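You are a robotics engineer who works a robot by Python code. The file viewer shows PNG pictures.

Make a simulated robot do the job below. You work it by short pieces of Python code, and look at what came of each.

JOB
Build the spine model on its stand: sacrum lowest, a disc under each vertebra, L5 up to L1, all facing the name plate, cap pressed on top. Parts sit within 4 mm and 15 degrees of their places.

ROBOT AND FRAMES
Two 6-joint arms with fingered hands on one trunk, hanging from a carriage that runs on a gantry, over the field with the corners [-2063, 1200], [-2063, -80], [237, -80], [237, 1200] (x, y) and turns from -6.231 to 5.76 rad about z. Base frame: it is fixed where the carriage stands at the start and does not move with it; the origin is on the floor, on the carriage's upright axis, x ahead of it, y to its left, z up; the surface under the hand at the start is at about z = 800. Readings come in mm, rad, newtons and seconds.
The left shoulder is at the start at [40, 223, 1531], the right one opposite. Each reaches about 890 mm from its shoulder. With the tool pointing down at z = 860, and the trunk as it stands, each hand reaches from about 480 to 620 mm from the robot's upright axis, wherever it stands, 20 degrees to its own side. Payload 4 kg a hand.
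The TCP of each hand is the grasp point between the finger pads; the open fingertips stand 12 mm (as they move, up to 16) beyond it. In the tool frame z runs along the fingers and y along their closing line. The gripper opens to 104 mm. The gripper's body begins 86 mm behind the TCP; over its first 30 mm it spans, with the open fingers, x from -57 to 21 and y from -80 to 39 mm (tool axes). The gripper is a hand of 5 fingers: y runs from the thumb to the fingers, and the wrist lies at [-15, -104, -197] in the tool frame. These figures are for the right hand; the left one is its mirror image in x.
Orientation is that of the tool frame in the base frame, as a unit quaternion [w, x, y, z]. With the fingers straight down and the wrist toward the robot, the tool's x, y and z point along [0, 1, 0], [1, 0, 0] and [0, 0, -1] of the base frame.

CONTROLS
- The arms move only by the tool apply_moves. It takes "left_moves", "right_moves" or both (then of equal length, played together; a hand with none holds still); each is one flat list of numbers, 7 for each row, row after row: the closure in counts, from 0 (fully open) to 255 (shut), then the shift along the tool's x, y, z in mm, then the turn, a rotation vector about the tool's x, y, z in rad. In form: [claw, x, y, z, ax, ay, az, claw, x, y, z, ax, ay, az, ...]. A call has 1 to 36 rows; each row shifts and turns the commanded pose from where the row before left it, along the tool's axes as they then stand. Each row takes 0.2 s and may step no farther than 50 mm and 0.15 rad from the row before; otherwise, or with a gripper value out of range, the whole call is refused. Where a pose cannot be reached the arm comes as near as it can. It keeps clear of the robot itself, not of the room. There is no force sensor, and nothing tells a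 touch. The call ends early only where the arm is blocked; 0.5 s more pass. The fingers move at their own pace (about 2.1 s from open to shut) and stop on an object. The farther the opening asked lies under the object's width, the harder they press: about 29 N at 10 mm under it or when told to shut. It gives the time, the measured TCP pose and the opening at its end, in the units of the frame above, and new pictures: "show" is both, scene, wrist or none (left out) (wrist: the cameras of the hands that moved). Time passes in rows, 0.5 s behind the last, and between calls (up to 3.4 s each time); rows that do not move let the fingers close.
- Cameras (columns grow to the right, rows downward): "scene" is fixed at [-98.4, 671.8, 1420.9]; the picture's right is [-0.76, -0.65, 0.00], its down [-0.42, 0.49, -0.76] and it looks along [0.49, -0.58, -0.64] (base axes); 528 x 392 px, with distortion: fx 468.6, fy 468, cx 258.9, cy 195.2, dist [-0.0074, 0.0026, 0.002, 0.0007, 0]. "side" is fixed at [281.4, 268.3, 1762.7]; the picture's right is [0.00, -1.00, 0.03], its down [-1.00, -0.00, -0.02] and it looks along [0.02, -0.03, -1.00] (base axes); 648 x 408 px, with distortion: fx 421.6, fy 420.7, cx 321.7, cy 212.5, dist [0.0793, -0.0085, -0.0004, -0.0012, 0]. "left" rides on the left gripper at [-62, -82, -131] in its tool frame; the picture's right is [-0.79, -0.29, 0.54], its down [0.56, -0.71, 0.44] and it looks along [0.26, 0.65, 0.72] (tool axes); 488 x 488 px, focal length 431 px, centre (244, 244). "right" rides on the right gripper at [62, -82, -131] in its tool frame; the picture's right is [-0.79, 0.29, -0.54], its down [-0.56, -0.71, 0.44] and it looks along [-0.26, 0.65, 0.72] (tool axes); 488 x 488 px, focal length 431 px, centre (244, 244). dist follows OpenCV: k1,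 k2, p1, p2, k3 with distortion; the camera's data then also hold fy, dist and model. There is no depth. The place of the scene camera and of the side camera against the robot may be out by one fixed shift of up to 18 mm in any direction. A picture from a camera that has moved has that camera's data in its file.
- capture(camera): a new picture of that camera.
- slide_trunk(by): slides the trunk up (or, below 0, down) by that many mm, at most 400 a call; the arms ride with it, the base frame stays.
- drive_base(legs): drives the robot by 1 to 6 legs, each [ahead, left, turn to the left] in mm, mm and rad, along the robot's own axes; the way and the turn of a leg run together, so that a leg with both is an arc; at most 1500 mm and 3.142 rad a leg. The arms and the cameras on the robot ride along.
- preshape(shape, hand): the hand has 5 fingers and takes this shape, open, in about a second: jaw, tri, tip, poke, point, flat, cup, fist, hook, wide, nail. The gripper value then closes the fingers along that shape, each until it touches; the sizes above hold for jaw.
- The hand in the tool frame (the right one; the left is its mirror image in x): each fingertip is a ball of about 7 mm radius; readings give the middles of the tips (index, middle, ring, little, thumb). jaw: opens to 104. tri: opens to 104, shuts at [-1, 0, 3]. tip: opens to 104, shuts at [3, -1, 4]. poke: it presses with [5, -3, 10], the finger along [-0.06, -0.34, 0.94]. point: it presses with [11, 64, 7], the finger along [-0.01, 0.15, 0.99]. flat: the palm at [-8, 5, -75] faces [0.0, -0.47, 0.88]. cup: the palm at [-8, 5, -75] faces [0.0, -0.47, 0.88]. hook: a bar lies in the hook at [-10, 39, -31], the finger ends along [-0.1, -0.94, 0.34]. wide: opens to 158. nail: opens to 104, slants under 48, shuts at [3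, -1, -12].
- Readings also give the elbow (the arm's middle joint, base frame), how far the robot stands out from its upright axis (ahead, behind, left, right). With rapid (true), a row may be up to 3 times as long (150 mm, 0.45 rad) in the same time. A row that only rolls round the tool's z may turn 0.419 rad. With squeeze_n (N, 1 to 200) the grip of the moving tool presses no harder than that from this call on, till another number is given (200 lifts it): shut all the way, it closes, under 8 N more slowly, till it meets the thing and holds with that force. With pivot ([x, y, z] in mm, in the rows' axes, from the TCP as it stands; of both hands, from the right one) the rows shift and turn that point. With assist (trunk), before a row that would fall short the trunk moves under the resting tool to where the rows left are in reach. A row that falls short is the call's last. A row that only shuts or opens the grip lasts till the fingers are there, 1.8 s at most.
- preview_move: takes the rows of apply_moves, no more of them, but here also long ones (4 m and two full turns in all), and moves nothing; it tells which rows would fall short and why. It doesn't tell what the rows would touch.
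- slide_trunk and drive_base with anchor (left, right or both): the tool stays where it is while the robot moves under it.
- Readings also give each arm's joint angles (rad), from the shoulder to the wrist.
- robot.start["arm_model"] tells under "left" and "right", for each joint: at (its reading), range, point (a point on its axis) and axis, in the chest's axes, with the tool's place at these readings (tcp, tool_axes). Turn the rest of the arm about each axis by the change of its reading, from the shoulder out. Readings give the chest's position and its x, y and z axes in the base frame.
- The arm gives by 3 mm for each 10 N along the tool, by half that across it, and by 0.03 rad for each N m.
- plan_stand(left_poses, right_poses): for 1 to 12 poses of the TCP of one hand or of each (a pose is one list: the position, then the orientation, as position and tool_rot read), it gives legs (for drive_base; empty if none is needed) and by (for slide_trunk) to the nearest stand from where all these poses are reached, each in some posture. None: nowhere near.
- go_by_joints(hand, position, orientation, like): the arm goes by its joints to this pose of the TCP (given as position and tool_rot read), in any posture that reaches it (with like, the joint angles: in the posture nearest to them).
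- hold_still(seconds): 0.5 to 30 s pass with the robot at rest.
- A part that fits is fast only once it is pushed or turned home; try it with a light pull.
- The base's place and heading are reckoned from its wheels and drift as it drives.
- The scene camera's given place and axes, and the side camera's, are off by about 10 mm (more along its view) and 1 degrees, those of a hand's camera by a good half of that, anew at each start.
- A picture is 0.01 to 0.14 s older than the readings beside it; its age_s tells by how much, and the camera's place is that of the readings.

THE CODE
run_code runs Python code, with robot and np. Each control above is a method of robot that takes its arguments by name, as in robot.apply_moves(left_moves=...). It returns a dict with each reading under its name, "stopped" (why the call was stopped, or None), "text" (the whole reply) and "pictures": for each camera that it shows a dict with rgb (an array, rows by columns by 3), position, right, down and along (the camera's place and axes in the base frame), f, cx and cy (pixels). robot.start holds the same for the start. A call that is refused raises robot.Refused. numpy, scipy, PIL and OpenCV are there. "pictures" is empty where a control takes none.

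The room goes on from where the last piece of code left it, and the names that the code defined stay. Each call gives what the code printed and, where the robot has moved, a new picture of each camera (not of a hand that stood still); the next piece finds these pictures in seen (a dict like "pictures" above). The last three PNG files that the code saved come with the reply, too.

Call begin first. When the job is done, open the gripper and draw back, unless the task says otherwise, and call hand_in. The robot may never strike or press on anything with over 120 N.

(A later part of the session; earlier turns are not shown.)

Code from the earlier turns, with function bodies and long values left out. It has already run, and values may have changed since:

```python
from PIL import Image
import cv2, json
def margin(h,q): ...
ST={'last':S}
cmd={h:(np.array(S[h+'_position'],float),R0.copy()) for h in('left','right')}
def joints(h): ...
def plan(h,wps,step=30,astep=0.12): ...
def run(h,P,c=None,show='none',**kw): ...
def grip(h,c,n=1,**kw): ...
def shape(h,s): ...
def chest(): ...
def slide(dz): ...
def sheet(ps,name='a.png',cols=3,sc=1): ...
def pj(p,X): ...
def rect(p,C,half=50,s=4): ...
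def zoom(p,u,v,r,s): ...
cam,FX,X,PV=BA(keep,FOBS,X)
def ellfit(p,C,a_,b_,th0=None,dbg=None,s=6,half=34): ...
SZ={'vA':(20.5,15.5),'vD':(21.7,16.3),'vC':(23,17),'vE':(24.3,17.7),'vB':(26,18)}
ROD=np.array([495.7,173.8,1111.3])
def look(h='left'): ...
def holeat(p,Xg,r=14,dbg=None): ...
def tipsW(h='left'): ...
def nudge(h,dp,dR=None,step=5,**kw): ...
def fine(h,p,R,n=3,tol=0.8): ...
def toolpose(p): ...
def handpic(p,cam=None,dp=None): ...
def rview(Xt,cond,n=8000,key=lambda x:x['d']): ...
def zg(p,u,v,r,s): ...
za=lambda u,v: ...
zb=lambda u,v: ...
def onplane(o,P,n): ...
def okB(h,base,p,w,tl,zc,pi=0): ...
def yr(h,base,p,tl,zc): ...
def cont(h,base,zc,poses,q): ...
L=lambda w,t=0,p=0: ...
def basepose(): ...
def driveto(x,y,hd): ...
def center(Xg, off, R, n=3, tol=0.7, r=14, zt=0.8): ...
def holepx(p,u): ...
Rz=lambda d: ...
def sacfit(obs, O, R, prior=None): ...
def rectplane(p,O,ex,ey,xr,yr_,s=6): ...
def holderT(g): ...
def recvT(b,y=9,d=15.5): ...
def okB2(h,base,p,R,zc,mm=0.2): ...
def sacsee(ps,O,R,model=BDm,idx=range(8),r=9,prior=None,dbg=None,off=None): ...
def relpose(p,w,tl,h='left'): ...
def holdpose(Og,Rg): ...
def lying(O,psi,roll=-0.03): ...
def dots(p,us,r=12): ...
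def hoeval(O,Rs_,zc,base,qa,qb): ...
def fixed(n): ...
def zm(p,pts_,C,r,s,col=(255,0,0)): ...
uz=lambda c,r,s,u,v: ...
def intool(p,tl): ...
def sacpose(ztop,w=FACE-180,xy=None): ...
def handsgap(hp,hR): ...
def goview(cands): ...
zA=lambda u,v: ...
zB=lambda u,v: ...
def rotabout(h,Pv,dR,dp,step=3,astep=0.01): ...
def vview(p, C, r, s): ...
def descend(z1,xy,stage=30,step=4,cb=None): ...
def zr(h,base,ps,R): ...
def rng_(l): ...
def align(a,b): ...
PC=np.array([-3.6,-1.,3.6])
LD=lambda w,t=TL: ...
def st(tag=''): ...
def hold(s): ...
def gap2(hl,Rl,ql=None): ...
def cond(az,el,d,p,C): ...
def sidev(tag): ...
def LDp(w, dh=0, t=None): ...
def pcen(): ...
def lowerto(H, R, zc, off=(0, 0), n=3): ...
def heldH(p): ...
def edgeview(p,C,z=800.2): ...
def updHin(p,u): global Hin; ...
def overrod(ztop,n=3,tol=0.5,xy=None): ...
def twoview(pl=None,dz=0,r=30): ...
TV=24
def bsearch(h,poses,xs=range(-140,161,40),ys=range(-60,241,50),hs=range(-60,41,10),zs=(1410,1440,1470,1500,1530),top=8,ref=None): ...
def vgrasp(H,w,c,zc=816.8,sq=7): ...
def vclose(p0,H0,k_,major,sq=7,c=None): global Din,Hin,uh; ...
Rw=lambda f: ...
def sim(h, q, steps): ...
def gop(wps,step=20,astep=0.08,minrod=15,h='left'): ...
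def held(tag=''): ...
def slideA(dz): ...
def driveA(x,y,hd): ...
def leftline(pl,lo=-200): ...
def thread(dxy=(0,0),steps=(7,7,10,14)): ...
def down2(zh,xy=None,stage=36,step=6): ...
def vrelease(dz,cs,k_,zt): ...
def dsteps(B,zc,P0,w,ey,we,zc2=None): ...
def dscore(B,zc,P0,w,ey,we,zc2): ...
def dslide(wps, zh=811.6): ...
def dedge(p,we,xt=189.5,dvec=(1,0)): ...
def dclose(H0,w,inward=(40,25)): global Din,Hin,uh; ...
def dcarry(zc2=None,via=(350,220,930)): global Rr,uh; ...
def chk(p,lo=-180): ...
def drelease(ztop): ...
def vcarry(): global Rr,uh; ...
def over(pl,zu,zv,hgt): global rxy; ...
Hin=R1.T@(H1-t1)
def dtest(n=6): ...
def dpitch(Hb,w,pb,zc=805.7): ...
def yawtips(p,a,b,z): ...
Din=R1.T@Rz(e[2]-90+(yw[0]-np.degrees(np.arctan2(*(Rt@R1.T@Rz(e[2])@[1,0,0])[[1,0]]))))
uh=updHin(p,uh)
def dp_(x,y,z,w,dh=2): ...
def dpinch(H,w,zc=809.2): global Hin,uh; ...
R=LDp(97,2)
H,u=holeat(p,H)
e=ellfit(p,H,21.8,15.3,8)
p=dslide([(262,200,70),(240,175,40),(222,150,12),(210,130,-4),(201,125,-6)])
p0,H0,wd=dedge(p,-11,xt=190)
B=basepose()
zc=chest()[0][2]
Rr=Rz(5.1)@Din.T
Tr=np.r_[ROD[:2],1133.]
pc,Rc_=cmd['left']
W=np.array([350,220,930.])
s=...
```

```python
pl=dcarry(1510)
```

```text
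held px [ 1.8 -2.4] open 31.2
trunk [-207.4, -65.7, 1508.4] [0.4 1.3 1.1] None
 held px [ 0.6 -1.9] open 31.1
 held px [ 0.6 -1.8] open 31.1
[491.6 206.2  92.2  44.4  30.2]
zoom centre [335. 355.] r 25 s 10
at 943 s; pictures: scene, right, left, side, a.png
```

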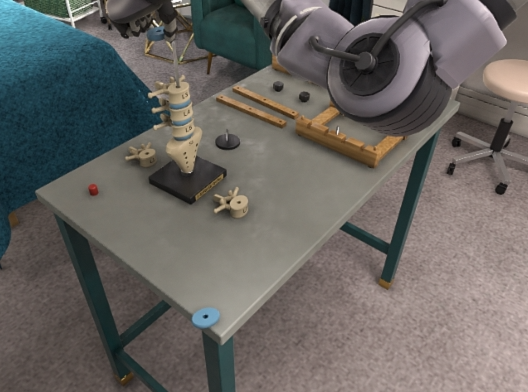

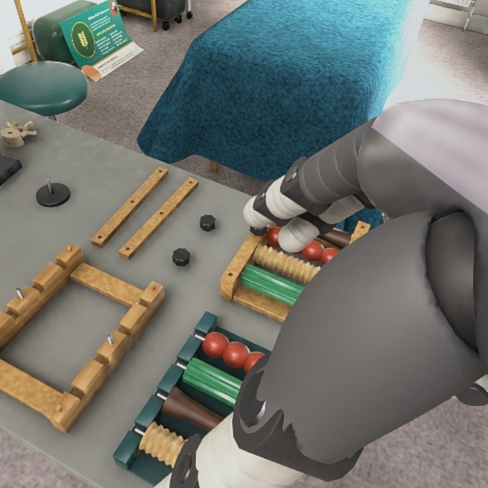

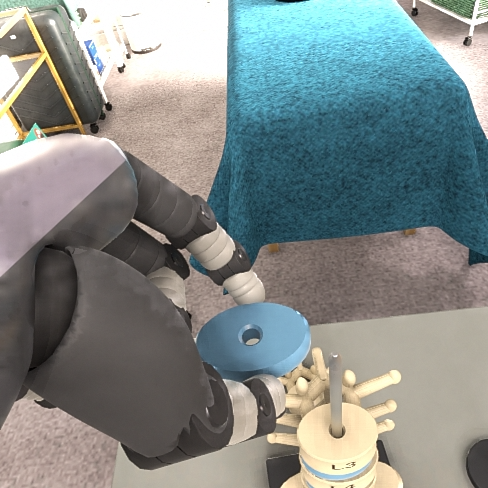

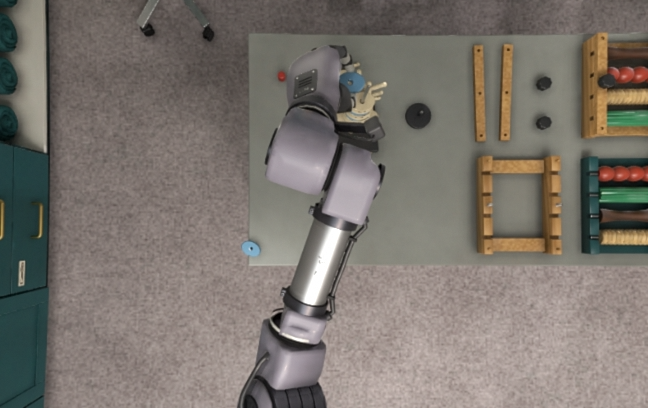

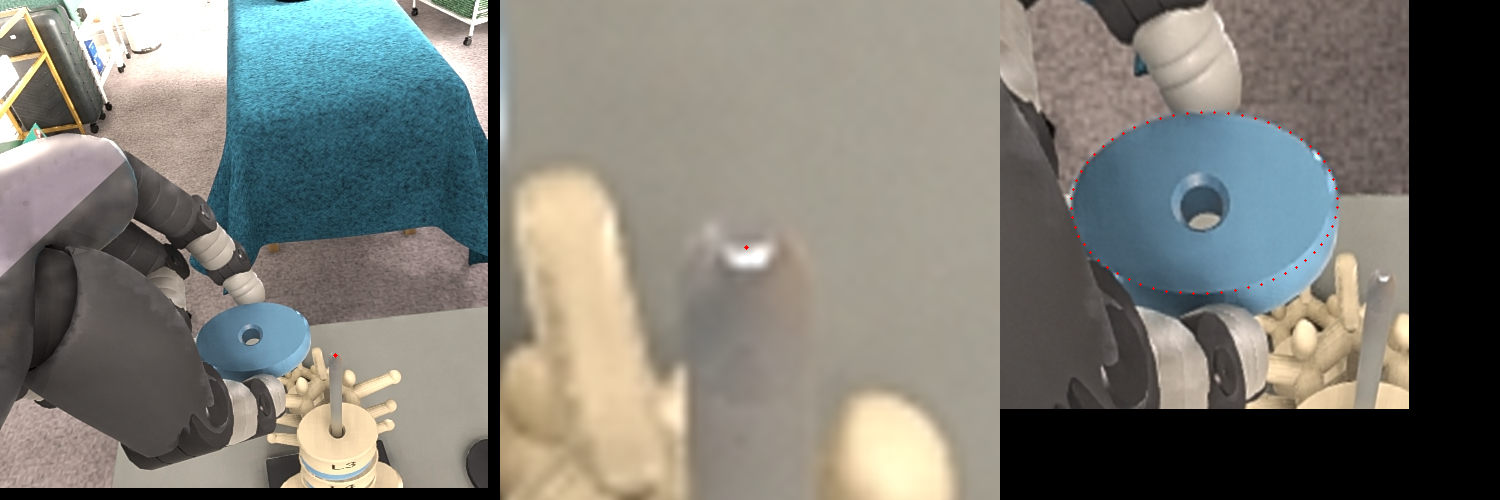

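```python
Rr=Rz(7)@Din.T
p=over(pl,247,234,9.4)
```

```text
rod [ 496.3  173.7 1111.3]
  e [-0.   0.5 -6.3]
  e [ 1.3 -1.1  0.6]
  e [-1.3  0.2  0.5]
left ex [ 0.21 -0.98  0.  ]
at 945 s; pictures: scene, left, side, a.png
```

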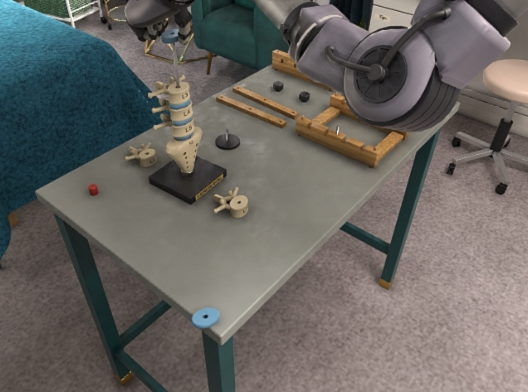

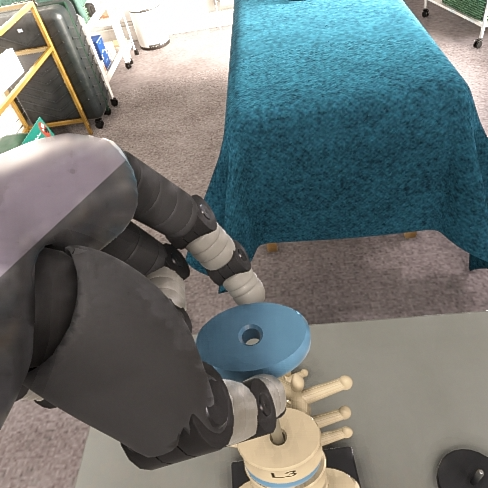

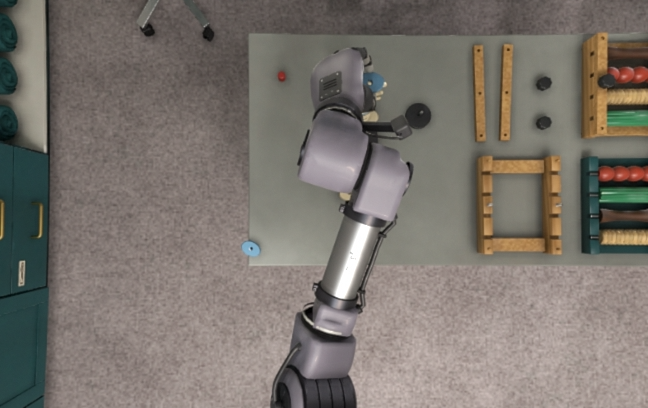

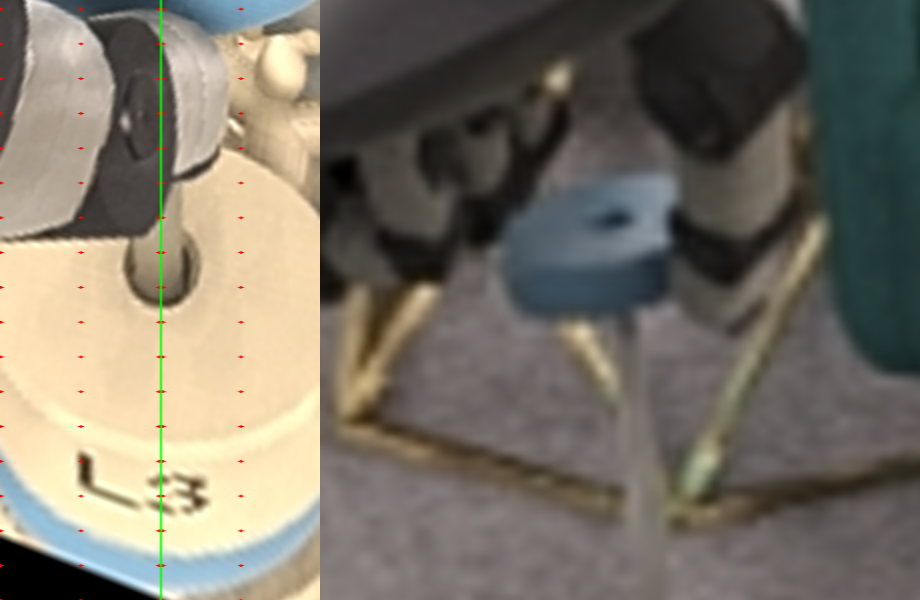

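```python
p=thread((-0.6,0.2),steps=(6,6,10));Image.open('a.png').save('b.png')
if heldH(p)[2]<1106.5 and ST['last']['left_opening']>25: drelease(1022.2)
```

```text
z [ 494.6  174.5 1118.3] lag 0.0 px [-0.1 -0.2] open 31.1
z [ 495.3  174.7 1112.9] lag 0.4 px [-0.8  0.4] open 31.3
z [ 495.1  175.6 1102.1] lag -0.2 px [ 1.  -2.3] open 29.1
{'err': 0.0, 'margin': 0.82, 'rod': 25, 'fing': 5, 'tab': 277, 'dq': 0.05, 'sv': 0.342, 'q': array([ 0.24,  0.42,  1.37,  0.42, -0.79,  0.63])} every row is in reach
[[493.6, 177.7, 1064.2], [495.7, 177.3, 1038.1]]
[ 496.8  173.8 1039.5] 28.3
release at [ 496.3  173.8 1035.7]
[495.9 174.4  94.9  44.7  30. ]
at 959 s; pictures: scene, left, side, b.png, a.png
```

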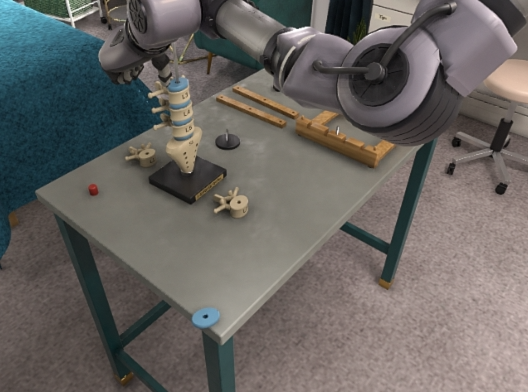

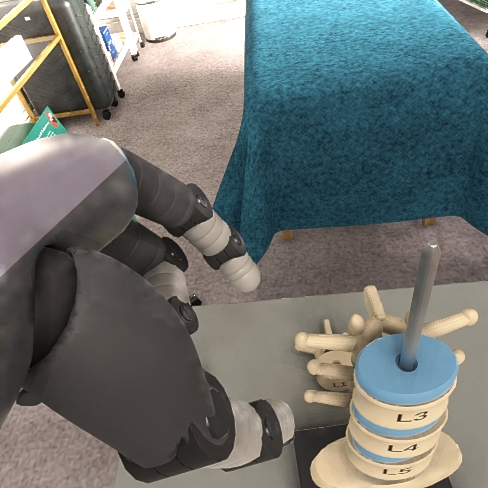

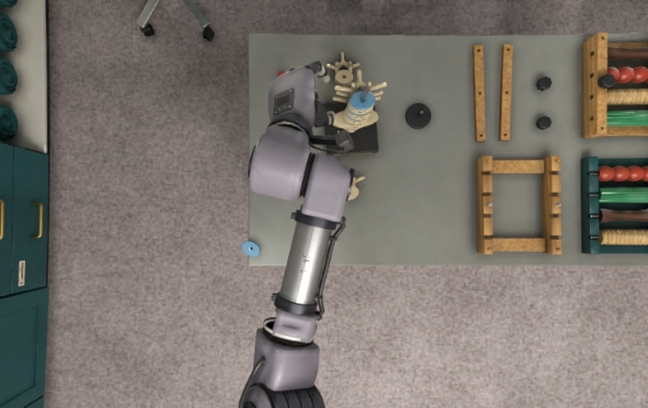

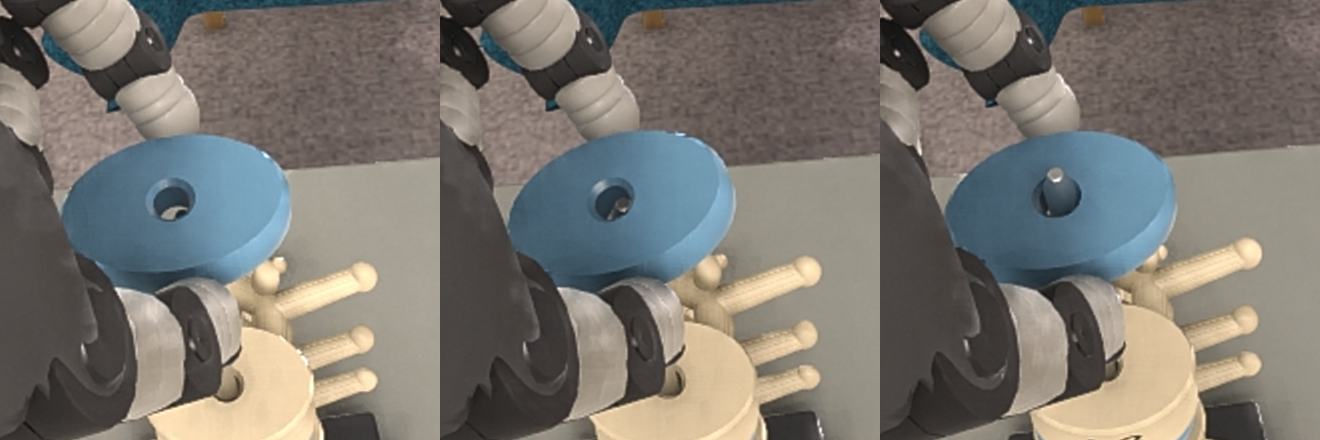

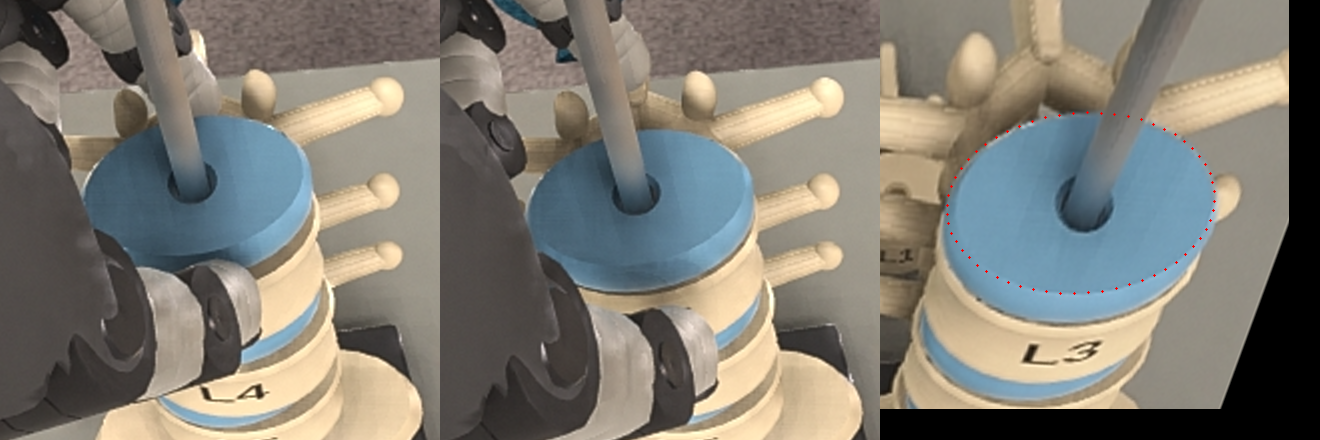

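```python
B=basepose();zc=chest()[0][2];R=L(99.5,TV);Rr=L(97,TV);T=X['vD']+[0,0,-6];pc,Rc_=cmd['left'];W=np.array([345,215,1000.]);Tt=np.r_[ROD[:2],1143.]
for B2,z1,z2 in [(B,1430,1510),((-170,-65,-19),1430,1520),((-140,-65,-21),1430,1531)]:
    s=[(B,zc,pc,Rc_),(B,zc,np.array([420,260,1065.]),Rc_),(B,zc,W,L(70,TV)),(B2,zc,W,L(70,TV)),(B2,z1,W-[0,0,zc-z1],L(70,TV)),(B2,z1,T+[0,0,45],R),(B2,z1,T,R),(B2,z1,T+[10,15,120],R),(B2,z2,T+[10,15,120],R),(B2,z2,Tt+[-95,25,0],Rr),(B2,z2,Tt,Rr),(B2,z2,Tt-[0,0,92],Rr)]
    print(B2,z1,z2);print(np.array(sim('left',joints('left'),s)[0],float).T)
```

```text
(np.float64(-207.4), np.float64(-65.8), np.float64(-17.025221372386152)) 1430 1510
[[ 0.    0.    0.    0.    0.    0.    0.    0.    0.    0.    0.  ]
 [ 0.84  0.57  0.57  0.57  0.38  0.38  0.39  0.42  0.22  0.25  0.41]
 [ 0.3   0.33  0.43  0.43  0.41  0.35  0.37  0.39  0.41  0.4   0.32]
 [ 0.64  0.17  0.17  0.17 -0.02 -0.02 -0.01  0.02  0.02  0.07  0.06]]
(-170, -65, -19) 1430 1520
[[ 0.    0.    0.    0.    0.    0.    0.    0.    0.    0.    0.  ]
 [ 0.84  0.57  0.58  0.59  0.38  0.39  0.39  0.42  0.17  0.2   0.34]
 [ 0.3   0.33  0.42  0.42  0.42  0.39  0.41  0.42  0.44  0.45  0.39]
 [ 0.64  0.17  0.18  0.19 -0.02 -0.02 -0.01  0.02  0.03  0.09  0.08]]
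(-140, -65, -21) 1430 1531
[[ 0.    0.    0.    0.    0.    0.    0.    0.    0.    0.    0.  ]
 [ 0.84  0.57  0.59  0.61  0.39  0.39  0.37  0.42  0.15  0.16  0.29]
 [ 0.3   0.33  0.41  0.41  0.42  0.41  0.43  0.43  0.43  0.45  0.43]
 [ 0.64  0.17  0.18  0.21 -0.01 -0.01 -0.    0.03  0.04  0.12  0.1 ]]
at 959 s; pictures: none, as the robot has not moved
```

```python
gop([((420,260,1065),None),(W,L(70,TV))],step=25,astep=0.1,minrod=30)
shape('left','tri');grip('left',60,1,squeeze_n=7)
slide(1430-chest()[0][2])
k_='vD';R=L(99.5,TV);T=X[k_]+[0,0,32]
gop([(T+[0,0,20],R),(T,R)])
p=look();H,u=holeat(p,X[k_]);dbg=[];e=ellfit(p,H,*SZ[k_],99.5,dbg=dbg);print(H,u,e)
Image.fromarray(np.hstack([p['rgb'],cv2.resize(dbg[0],(488,488))])).save('b.png')
assert np.linalg.norm(H-X[k_])<5 and abs(e[2]-99.5)<6
PV=np.array([0.3,-1.5,3.5])
p0,H0=vgrasp(H,(e[2]+99.5)/2,102,zc=816.2)
```

```text
trunk [-207.3, -65.6, 1434.3] [0.1 0.9 1.2] None
[345.64647092 177.38859832 825.43953978] (np.float64(256.05785880167787), np.float64(375.4057450311677)) [345.96767906 177.56753851 102.63461639  42.89222397  32.68185876]
  hole [345.2 178.8 825.4] e [-0.1 -0.4 -3.8] rot [-0.  5.  2.]
  hole [345.5 176.8 825.4] e [-0.2 -1.  -0.9] rot [0. 4. 3.]
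  hole [344.2 177.9 825.4] e [ 1.1 -0.6 -0. ] rot [ 0.  4. -0.]
  hole [346.  176.5 825.4] e [ 0.4 -0.2 -2.6] rot [-0.  3.  1.]
  hole [346.  178.3 825.4] e [ 1.   1.2 -2. ] rot [2. 4. 1.]
  hole [345.9 177.5 825.4] e [-1.  -0.5  1. ] rot [2. 5. 2.]
pre [347.  178.  825.4] [-2.6 -1.  -5.6] [819.2 810.6 816.7]
at 973 s; pictures: scene, right, left, side, b.png
```

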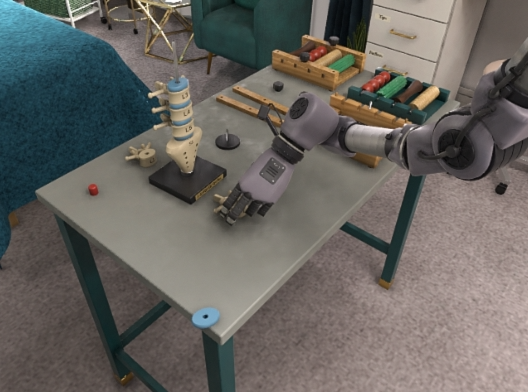

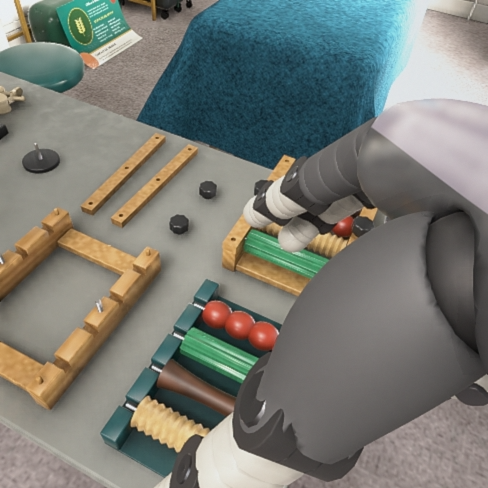

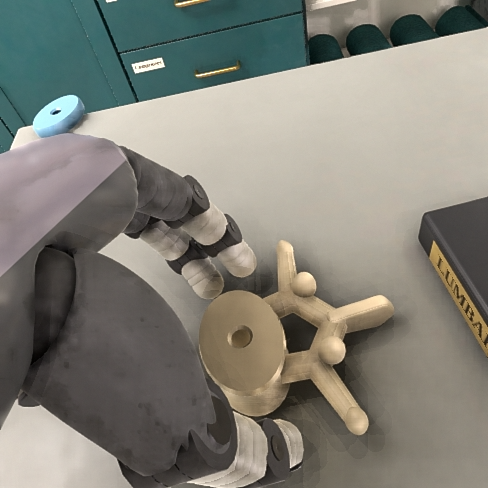

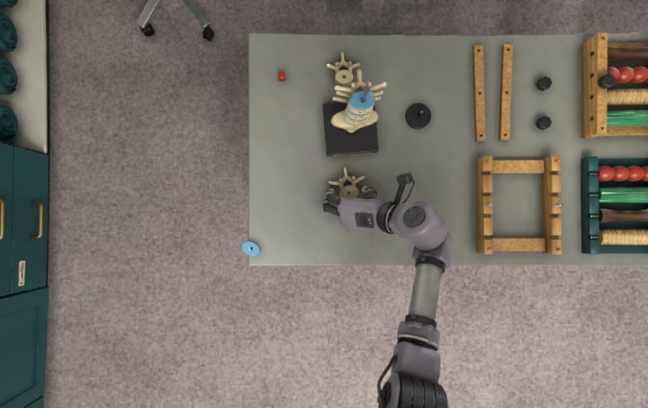

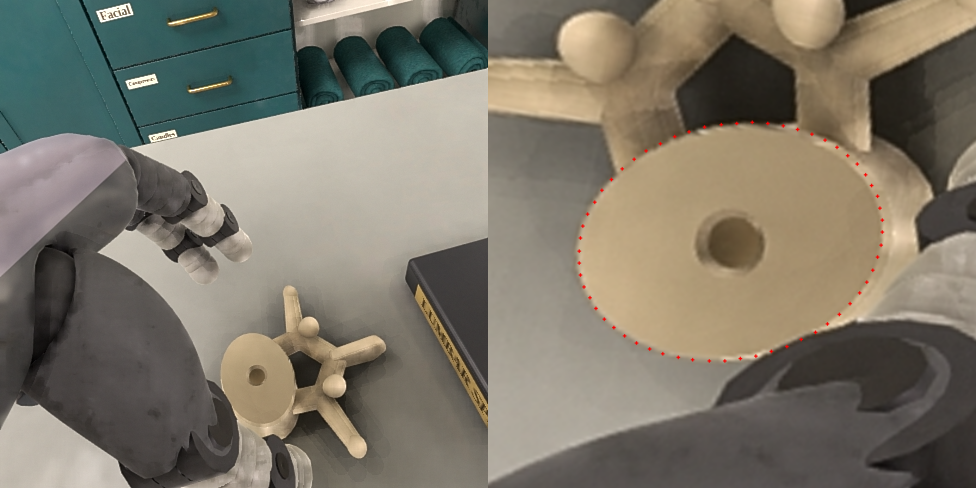

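```python
yw=yawtips(p0,(284.5,246),(358,422),821.5);print(yw)
p1,H1,e=vclose(p0,H0,'vD',101,c=130);Image.open('a.png').save('b.png')
t1,R1=toolpose(p1);Din=R1.T@Rz((e[2]+yw[0])/2-90)
assert np.linalg.norm(uh-pj(p1,H1))<3 and ST['last']['left_opening']>30
gop([(cmd['left'][0]+[0,0,40],None),(cmd['left'][0]+[10,15,110],None)]);held()
slideA(1515-chest()[0][2]);held()
pl=vcarry()
```

```text
(np.float64(99.05867060377267), np.float64(79.23348369992387))
open 38.5 [[-7.7, 25.1, 3.8], [10.6, 25.8, 3.9], [0.2, -27.2, 2.8]]
closed [346.5 178.3 825.4] [346.2 178.2 100.8  44.5  32.1] [240.2 335.3] [-2.4 -0.5 -5.8]
[240.2 335. ] [240.2 335. ] 38.4
 held px [ 0.  -0.4] open 38.4
trunk [-207.2, -66.1, 1514.4] [1.2 1.2 0.6] None
 held px [ 0.  -0.5] open 38.4
 held px [ 0.2 -0.4] open 38.5
zoom centre [411. 399.] r 25 s 10
at 986 s; pictures: scene, right, left, side, b.png, a.png
```

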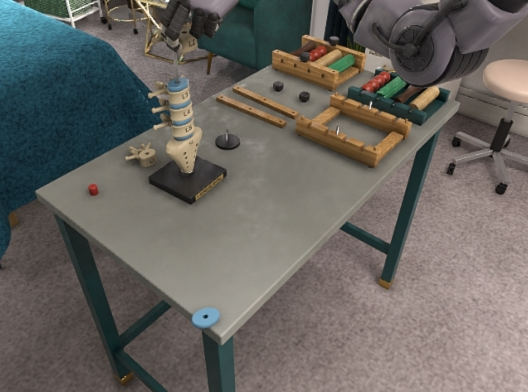

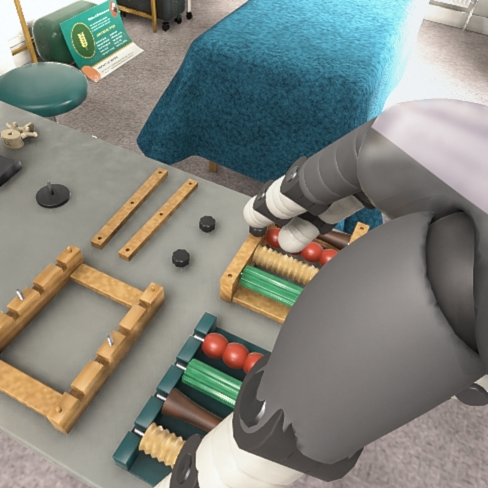

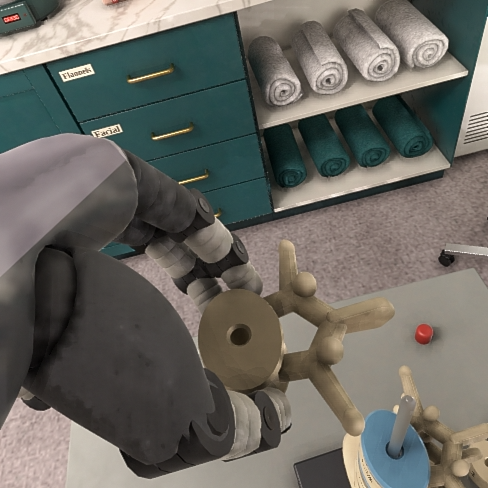

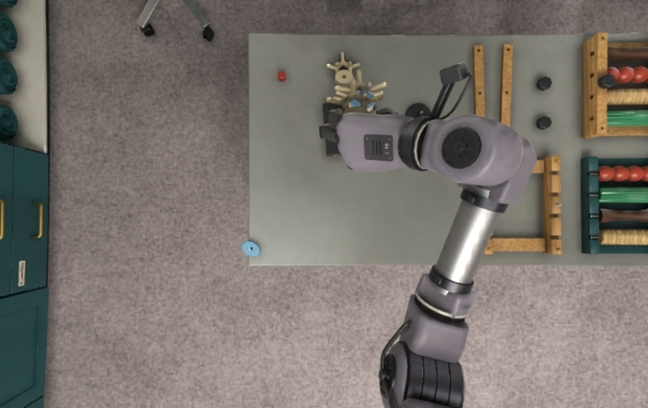

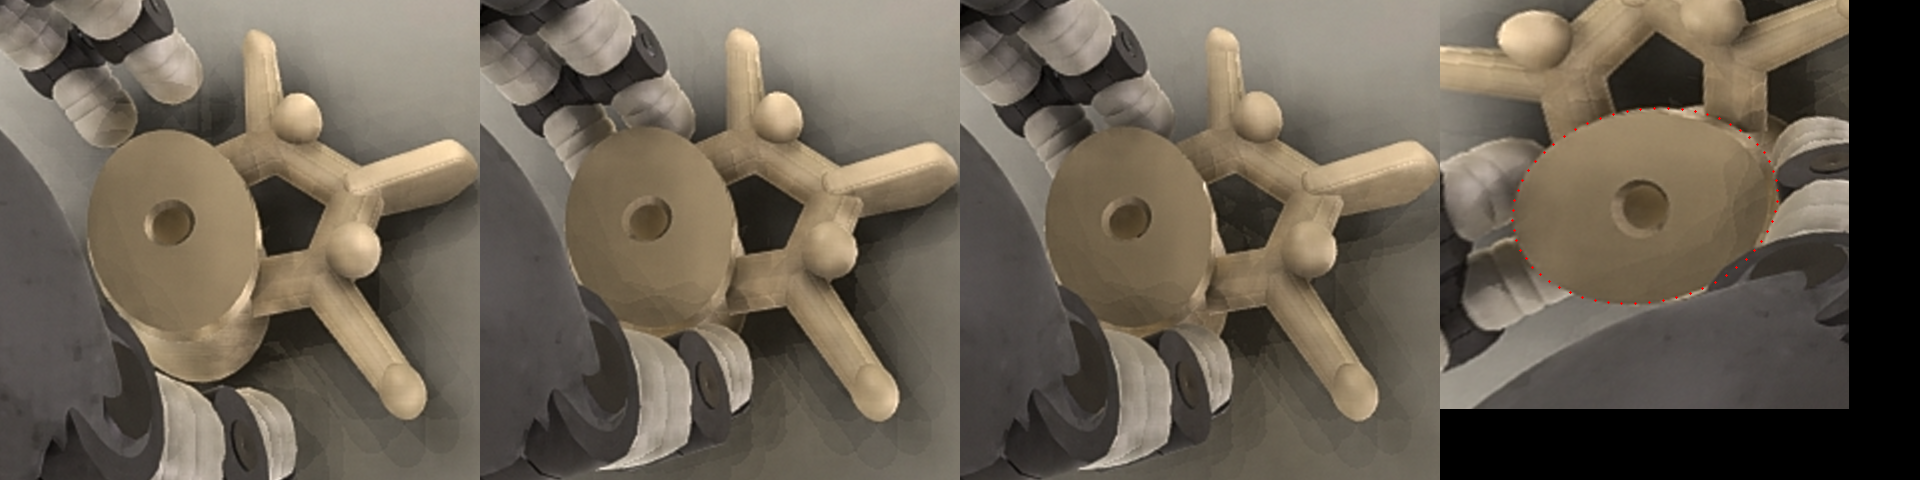

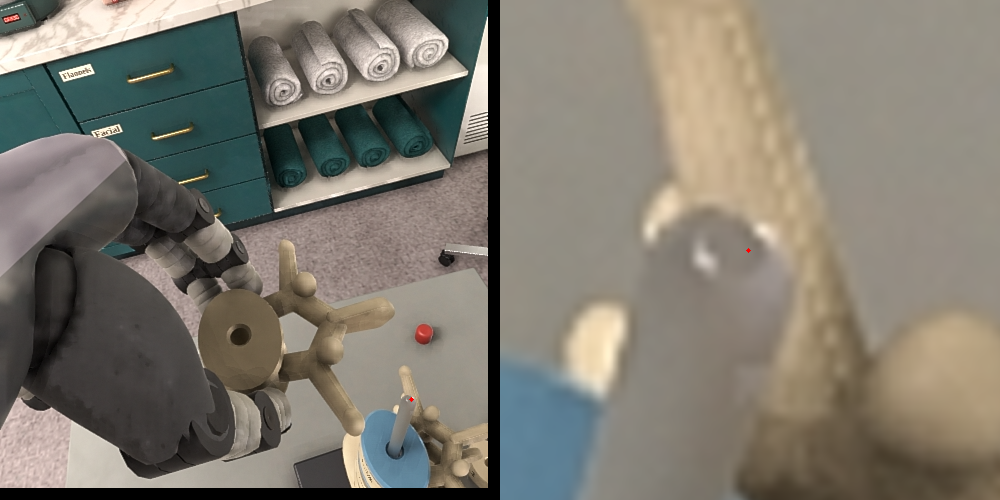

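```python
print(yawtips(pl,(286,246),(353,423),heldH(pl)[2]-4))
p=over(pl,727,0,25.4) if False else over(pl,227,240,25.4)
```

```text
(np.float64(92.7993466718582), np.float64(78.78819429630343))
rod [ 495.1  174.4 1111.3]
  e [-0.7  1.2 -5.7]
  e [ 1.1  0.4 -0.5]
  e [0.1 0.1 1.4]
left ex [ 0.99  0.15 -0.  ]
at 989 s; pictures: scene, left, side, a.png
```

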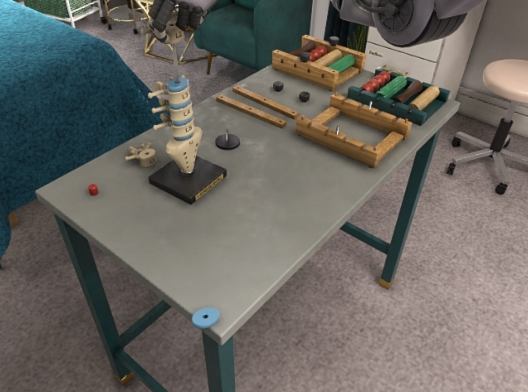

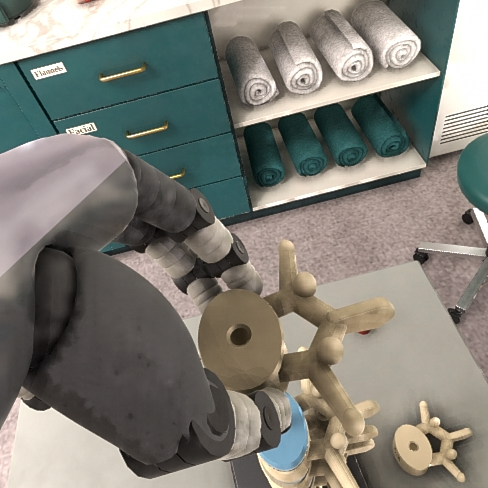

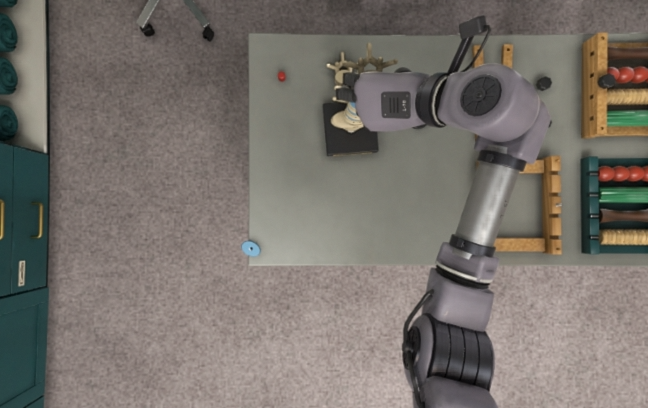

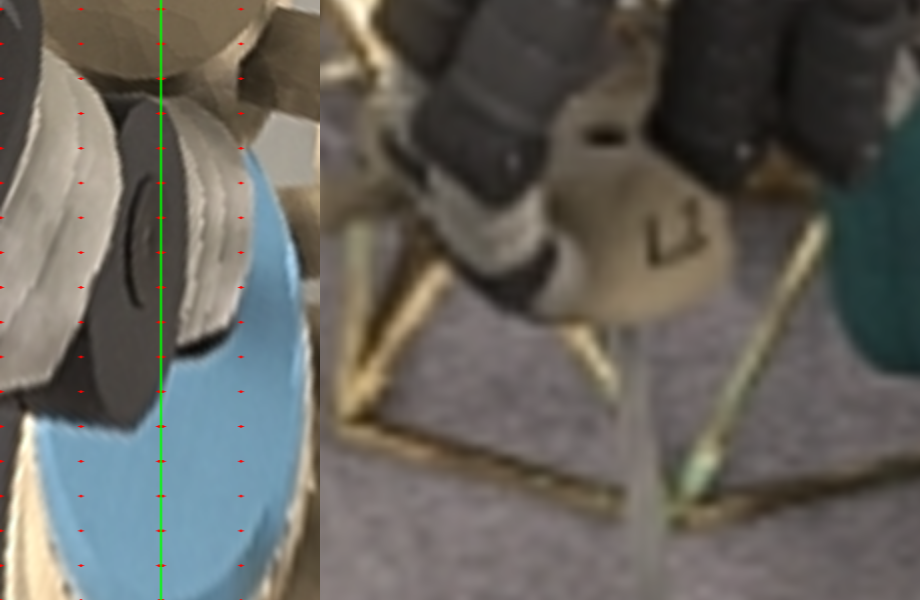

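```python
p=thread((0.5,-0.2),steps=(6,7,10,13))
```

```text
z [ 495.1  174.7 1134.8] lag 1.5 px [0.1 0.1] open 38.5
z [ 495.6  174.2 1127. ] lag 0.6 px [0.  0.7] open 38.8
z [ 495.4  173.6 1116. ] lag 0.0 px [0.5 0.7] open 38.8
z [ 495.1  173.4 1103.9] lag 0.6 px [-0.8  0.3] open 37.4
at 994 s; pictures: scene, left, side, a.png
```

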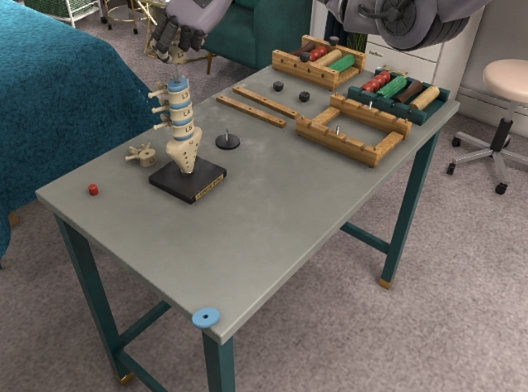

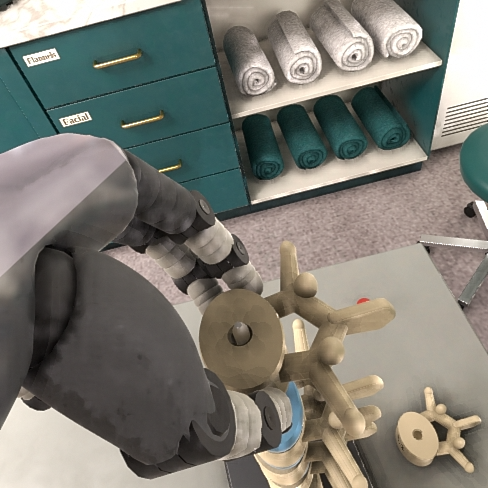

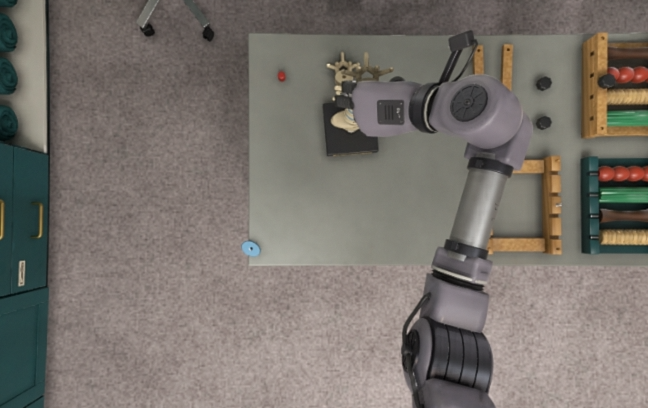

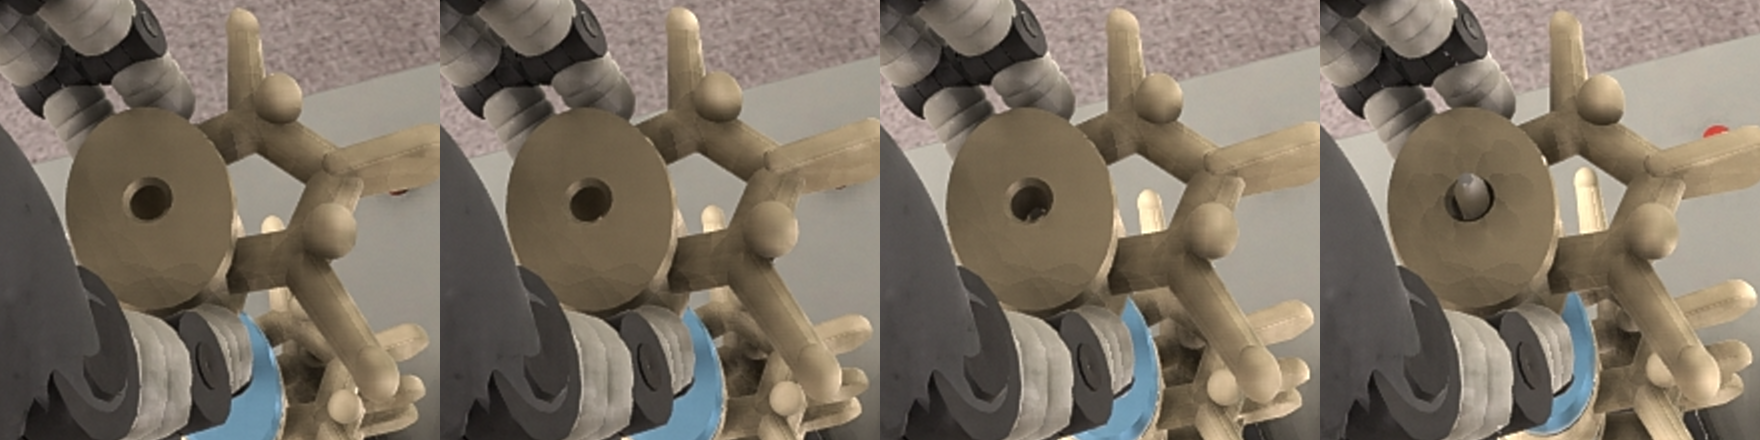

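```python
pc,Rc_=cmd['left'];piv=pc+Rc_@Hin;R2=Rz(3)@Rc_
run('left',plan('left',[(piv-R2@Hin,R2)],3,0.02))
p=down2(1057.5+4,xy=(495.5,173.8))
dbg=[];e=ellfit(p,heldH(p),*SZ['vD'],95,dbg=dbg);print(e)
if abs(e[2]-95.1)<6: vrelease(np.clip(1057.7-heldH(p)[2],-6,0),(160,140,120,102),'vD',1058.2)
```

```text
{'err': 0.0, 'margin': 0.46, 'rod': 25, 'fing': 2, 'tab': 297, 'dq': 0.05, 'sv': 0.311, 'q': array([ 0.58,  0.06,  0.9 , -0.71, -1.44,  2.22])} every row is in reach
[[497.4, 175.6, 1061.2], [496.6, 173.4, 1056.5]]
[ 495.9  173.7 1062.5] 38.4
[495.67043039 172.66884526  96.47122729  44.59309981  32.10850421]
seat [ 494.4  173.5 1057.9] lag [ 0.  -0.1  1.2]
open 62.8
[495.5 173.3  91.8  44.   31.6]
at 1005 s; pictures: scene, left, side, a.png
```

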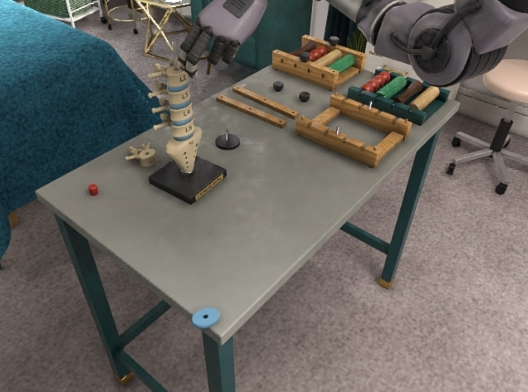

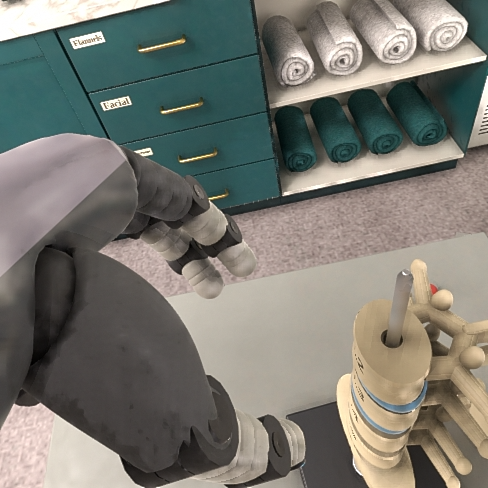

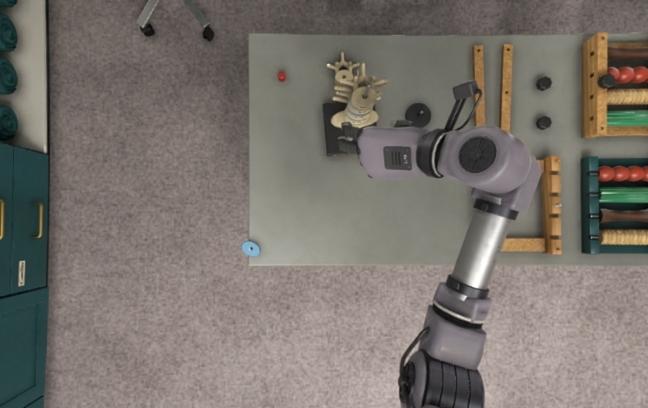

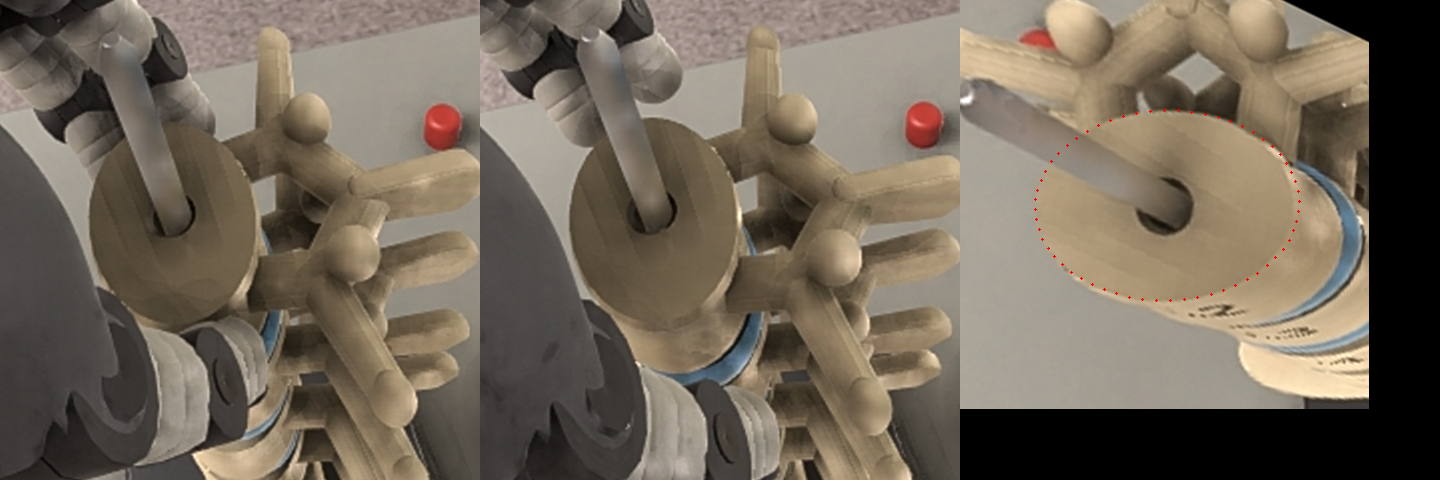

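```python
ps=[(X['d1']+[0,0,0],LDp(-34,2)),(X['d1']+[0,0,60],LDp(-34,2)),(X['d1']+[0,0,-3],LDp(-34,-5.5)),(np.array([190,330,806.]),LDp(-8,-5.5))]
o=bsearch('left',ps,xs=range(-200,41,30),ys=(-60,-20,20,60,100,140),hs=range(-20,21,5),zs=(1420,1450),top=400)
out=[]
for s,b,z in o:
    for z2 in (1450,1500):
        q=[okB2('left',b,np.r_[ROD[:2],zz],LDp(5,-5.5),z2) for zz in (1070,1140)]
        if all(q): out.append((float(s),b,z,z2,round(float(min(min(margin('left',a[0]),a[0][1]+0.35) for a in q)),2)))
out.sort(key=lambda x:-min(x[0],x[4]));print(out[:10])
```

```text
[(0.37, (-200, 140, -20), 1420, 1450, 0.37), (0.37, (-200, 140, -20), 1420, 1500, 0.37), (0.37, (-200, 140, -20), 1450, 1450, 0.37), (0.37, (-200, 140, -20), 1450, 1500, 0.37), (0.36, (-200, -20, -5), 1420, 1450, 0.42), (0.36, (-200, -20, -5), 1420, 1500, 0.42), (0.36, (-200, 100, -20), 1420, 1450, 0.48), (0.36, (-200, 100, -20), 1420, 1500, 0.46), (0.44, (-200, 100, -15), 1420, 1450, 0.35), (0.44, (-200, 100, -15), 1420, 1500, 0.35)]
at 1005 s; pictures: none, as the robot has not moved
```

```python
gop([((380,190,1100),None),((280,220,1020),LDp(10,2))],step=25,astep=0.1,minrod=30)
shape('left','tip');grip('left',125,1)
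driveto(-200,90,-17);slide(1440-chest()[0][2])
k_='d1';R=LDp(-34,2);T=X[k_]+[0,0,25]-R@PC
gop([(T+[0,0,50],R),(T,R)])
p=look();H,u=holeat(p,X[k_]);dbg=[];e=ellfit(p,H,21.8,15.3,56,dbg=dbg);print(H,u,e)
def tabview(p,C,half=50,s=6):
    im=rect(p,np.r_[C[:2],800.2],half,s)
    for x in range(int(C[0]//10*10-40),int(C[0])+50,10): r_=int((C[0]+half-x)*s);cv2.line(im,(570,r_),(600,r_),(255,0,0),1);cv2.putText(im,str(x),(540,r_+4),0,0.4,(255,0,0))
    for y in range(int(C[1]//10*10-40),int(C[1])+50,10): c_=int((C[1]+half-y)*s);cv2.line(im,(c_,0),(c_,30),(255,0,0),1);cv2.putText(im,str(y),(c_-12,42),0,0.4,(255,0,0))
    cv2.circle(im,(half*s,half*s),3,(0,255,0),-1);return im
sheet([p['rgb'],tabview(p,H),dbg[0]],'a.png',3)
```

```text
[-201.2, 86.9, -0.297] [-201.0, 86.9, 1513.2] None
[-201.    86.9  -16.9]
trunk [-201.7, 88.7, 1440.1] [0.6 0.9 0.8] None
[216.54070384 402.7374386  809.25632358] (np.float64(261.09292451566876), np.float64(367.5391522511153)) [216.10959122 402.90294523  56.62728995  44.22649525  32.89754323]
at 1018 s; pictures: scene, right, left, side, a.png
```

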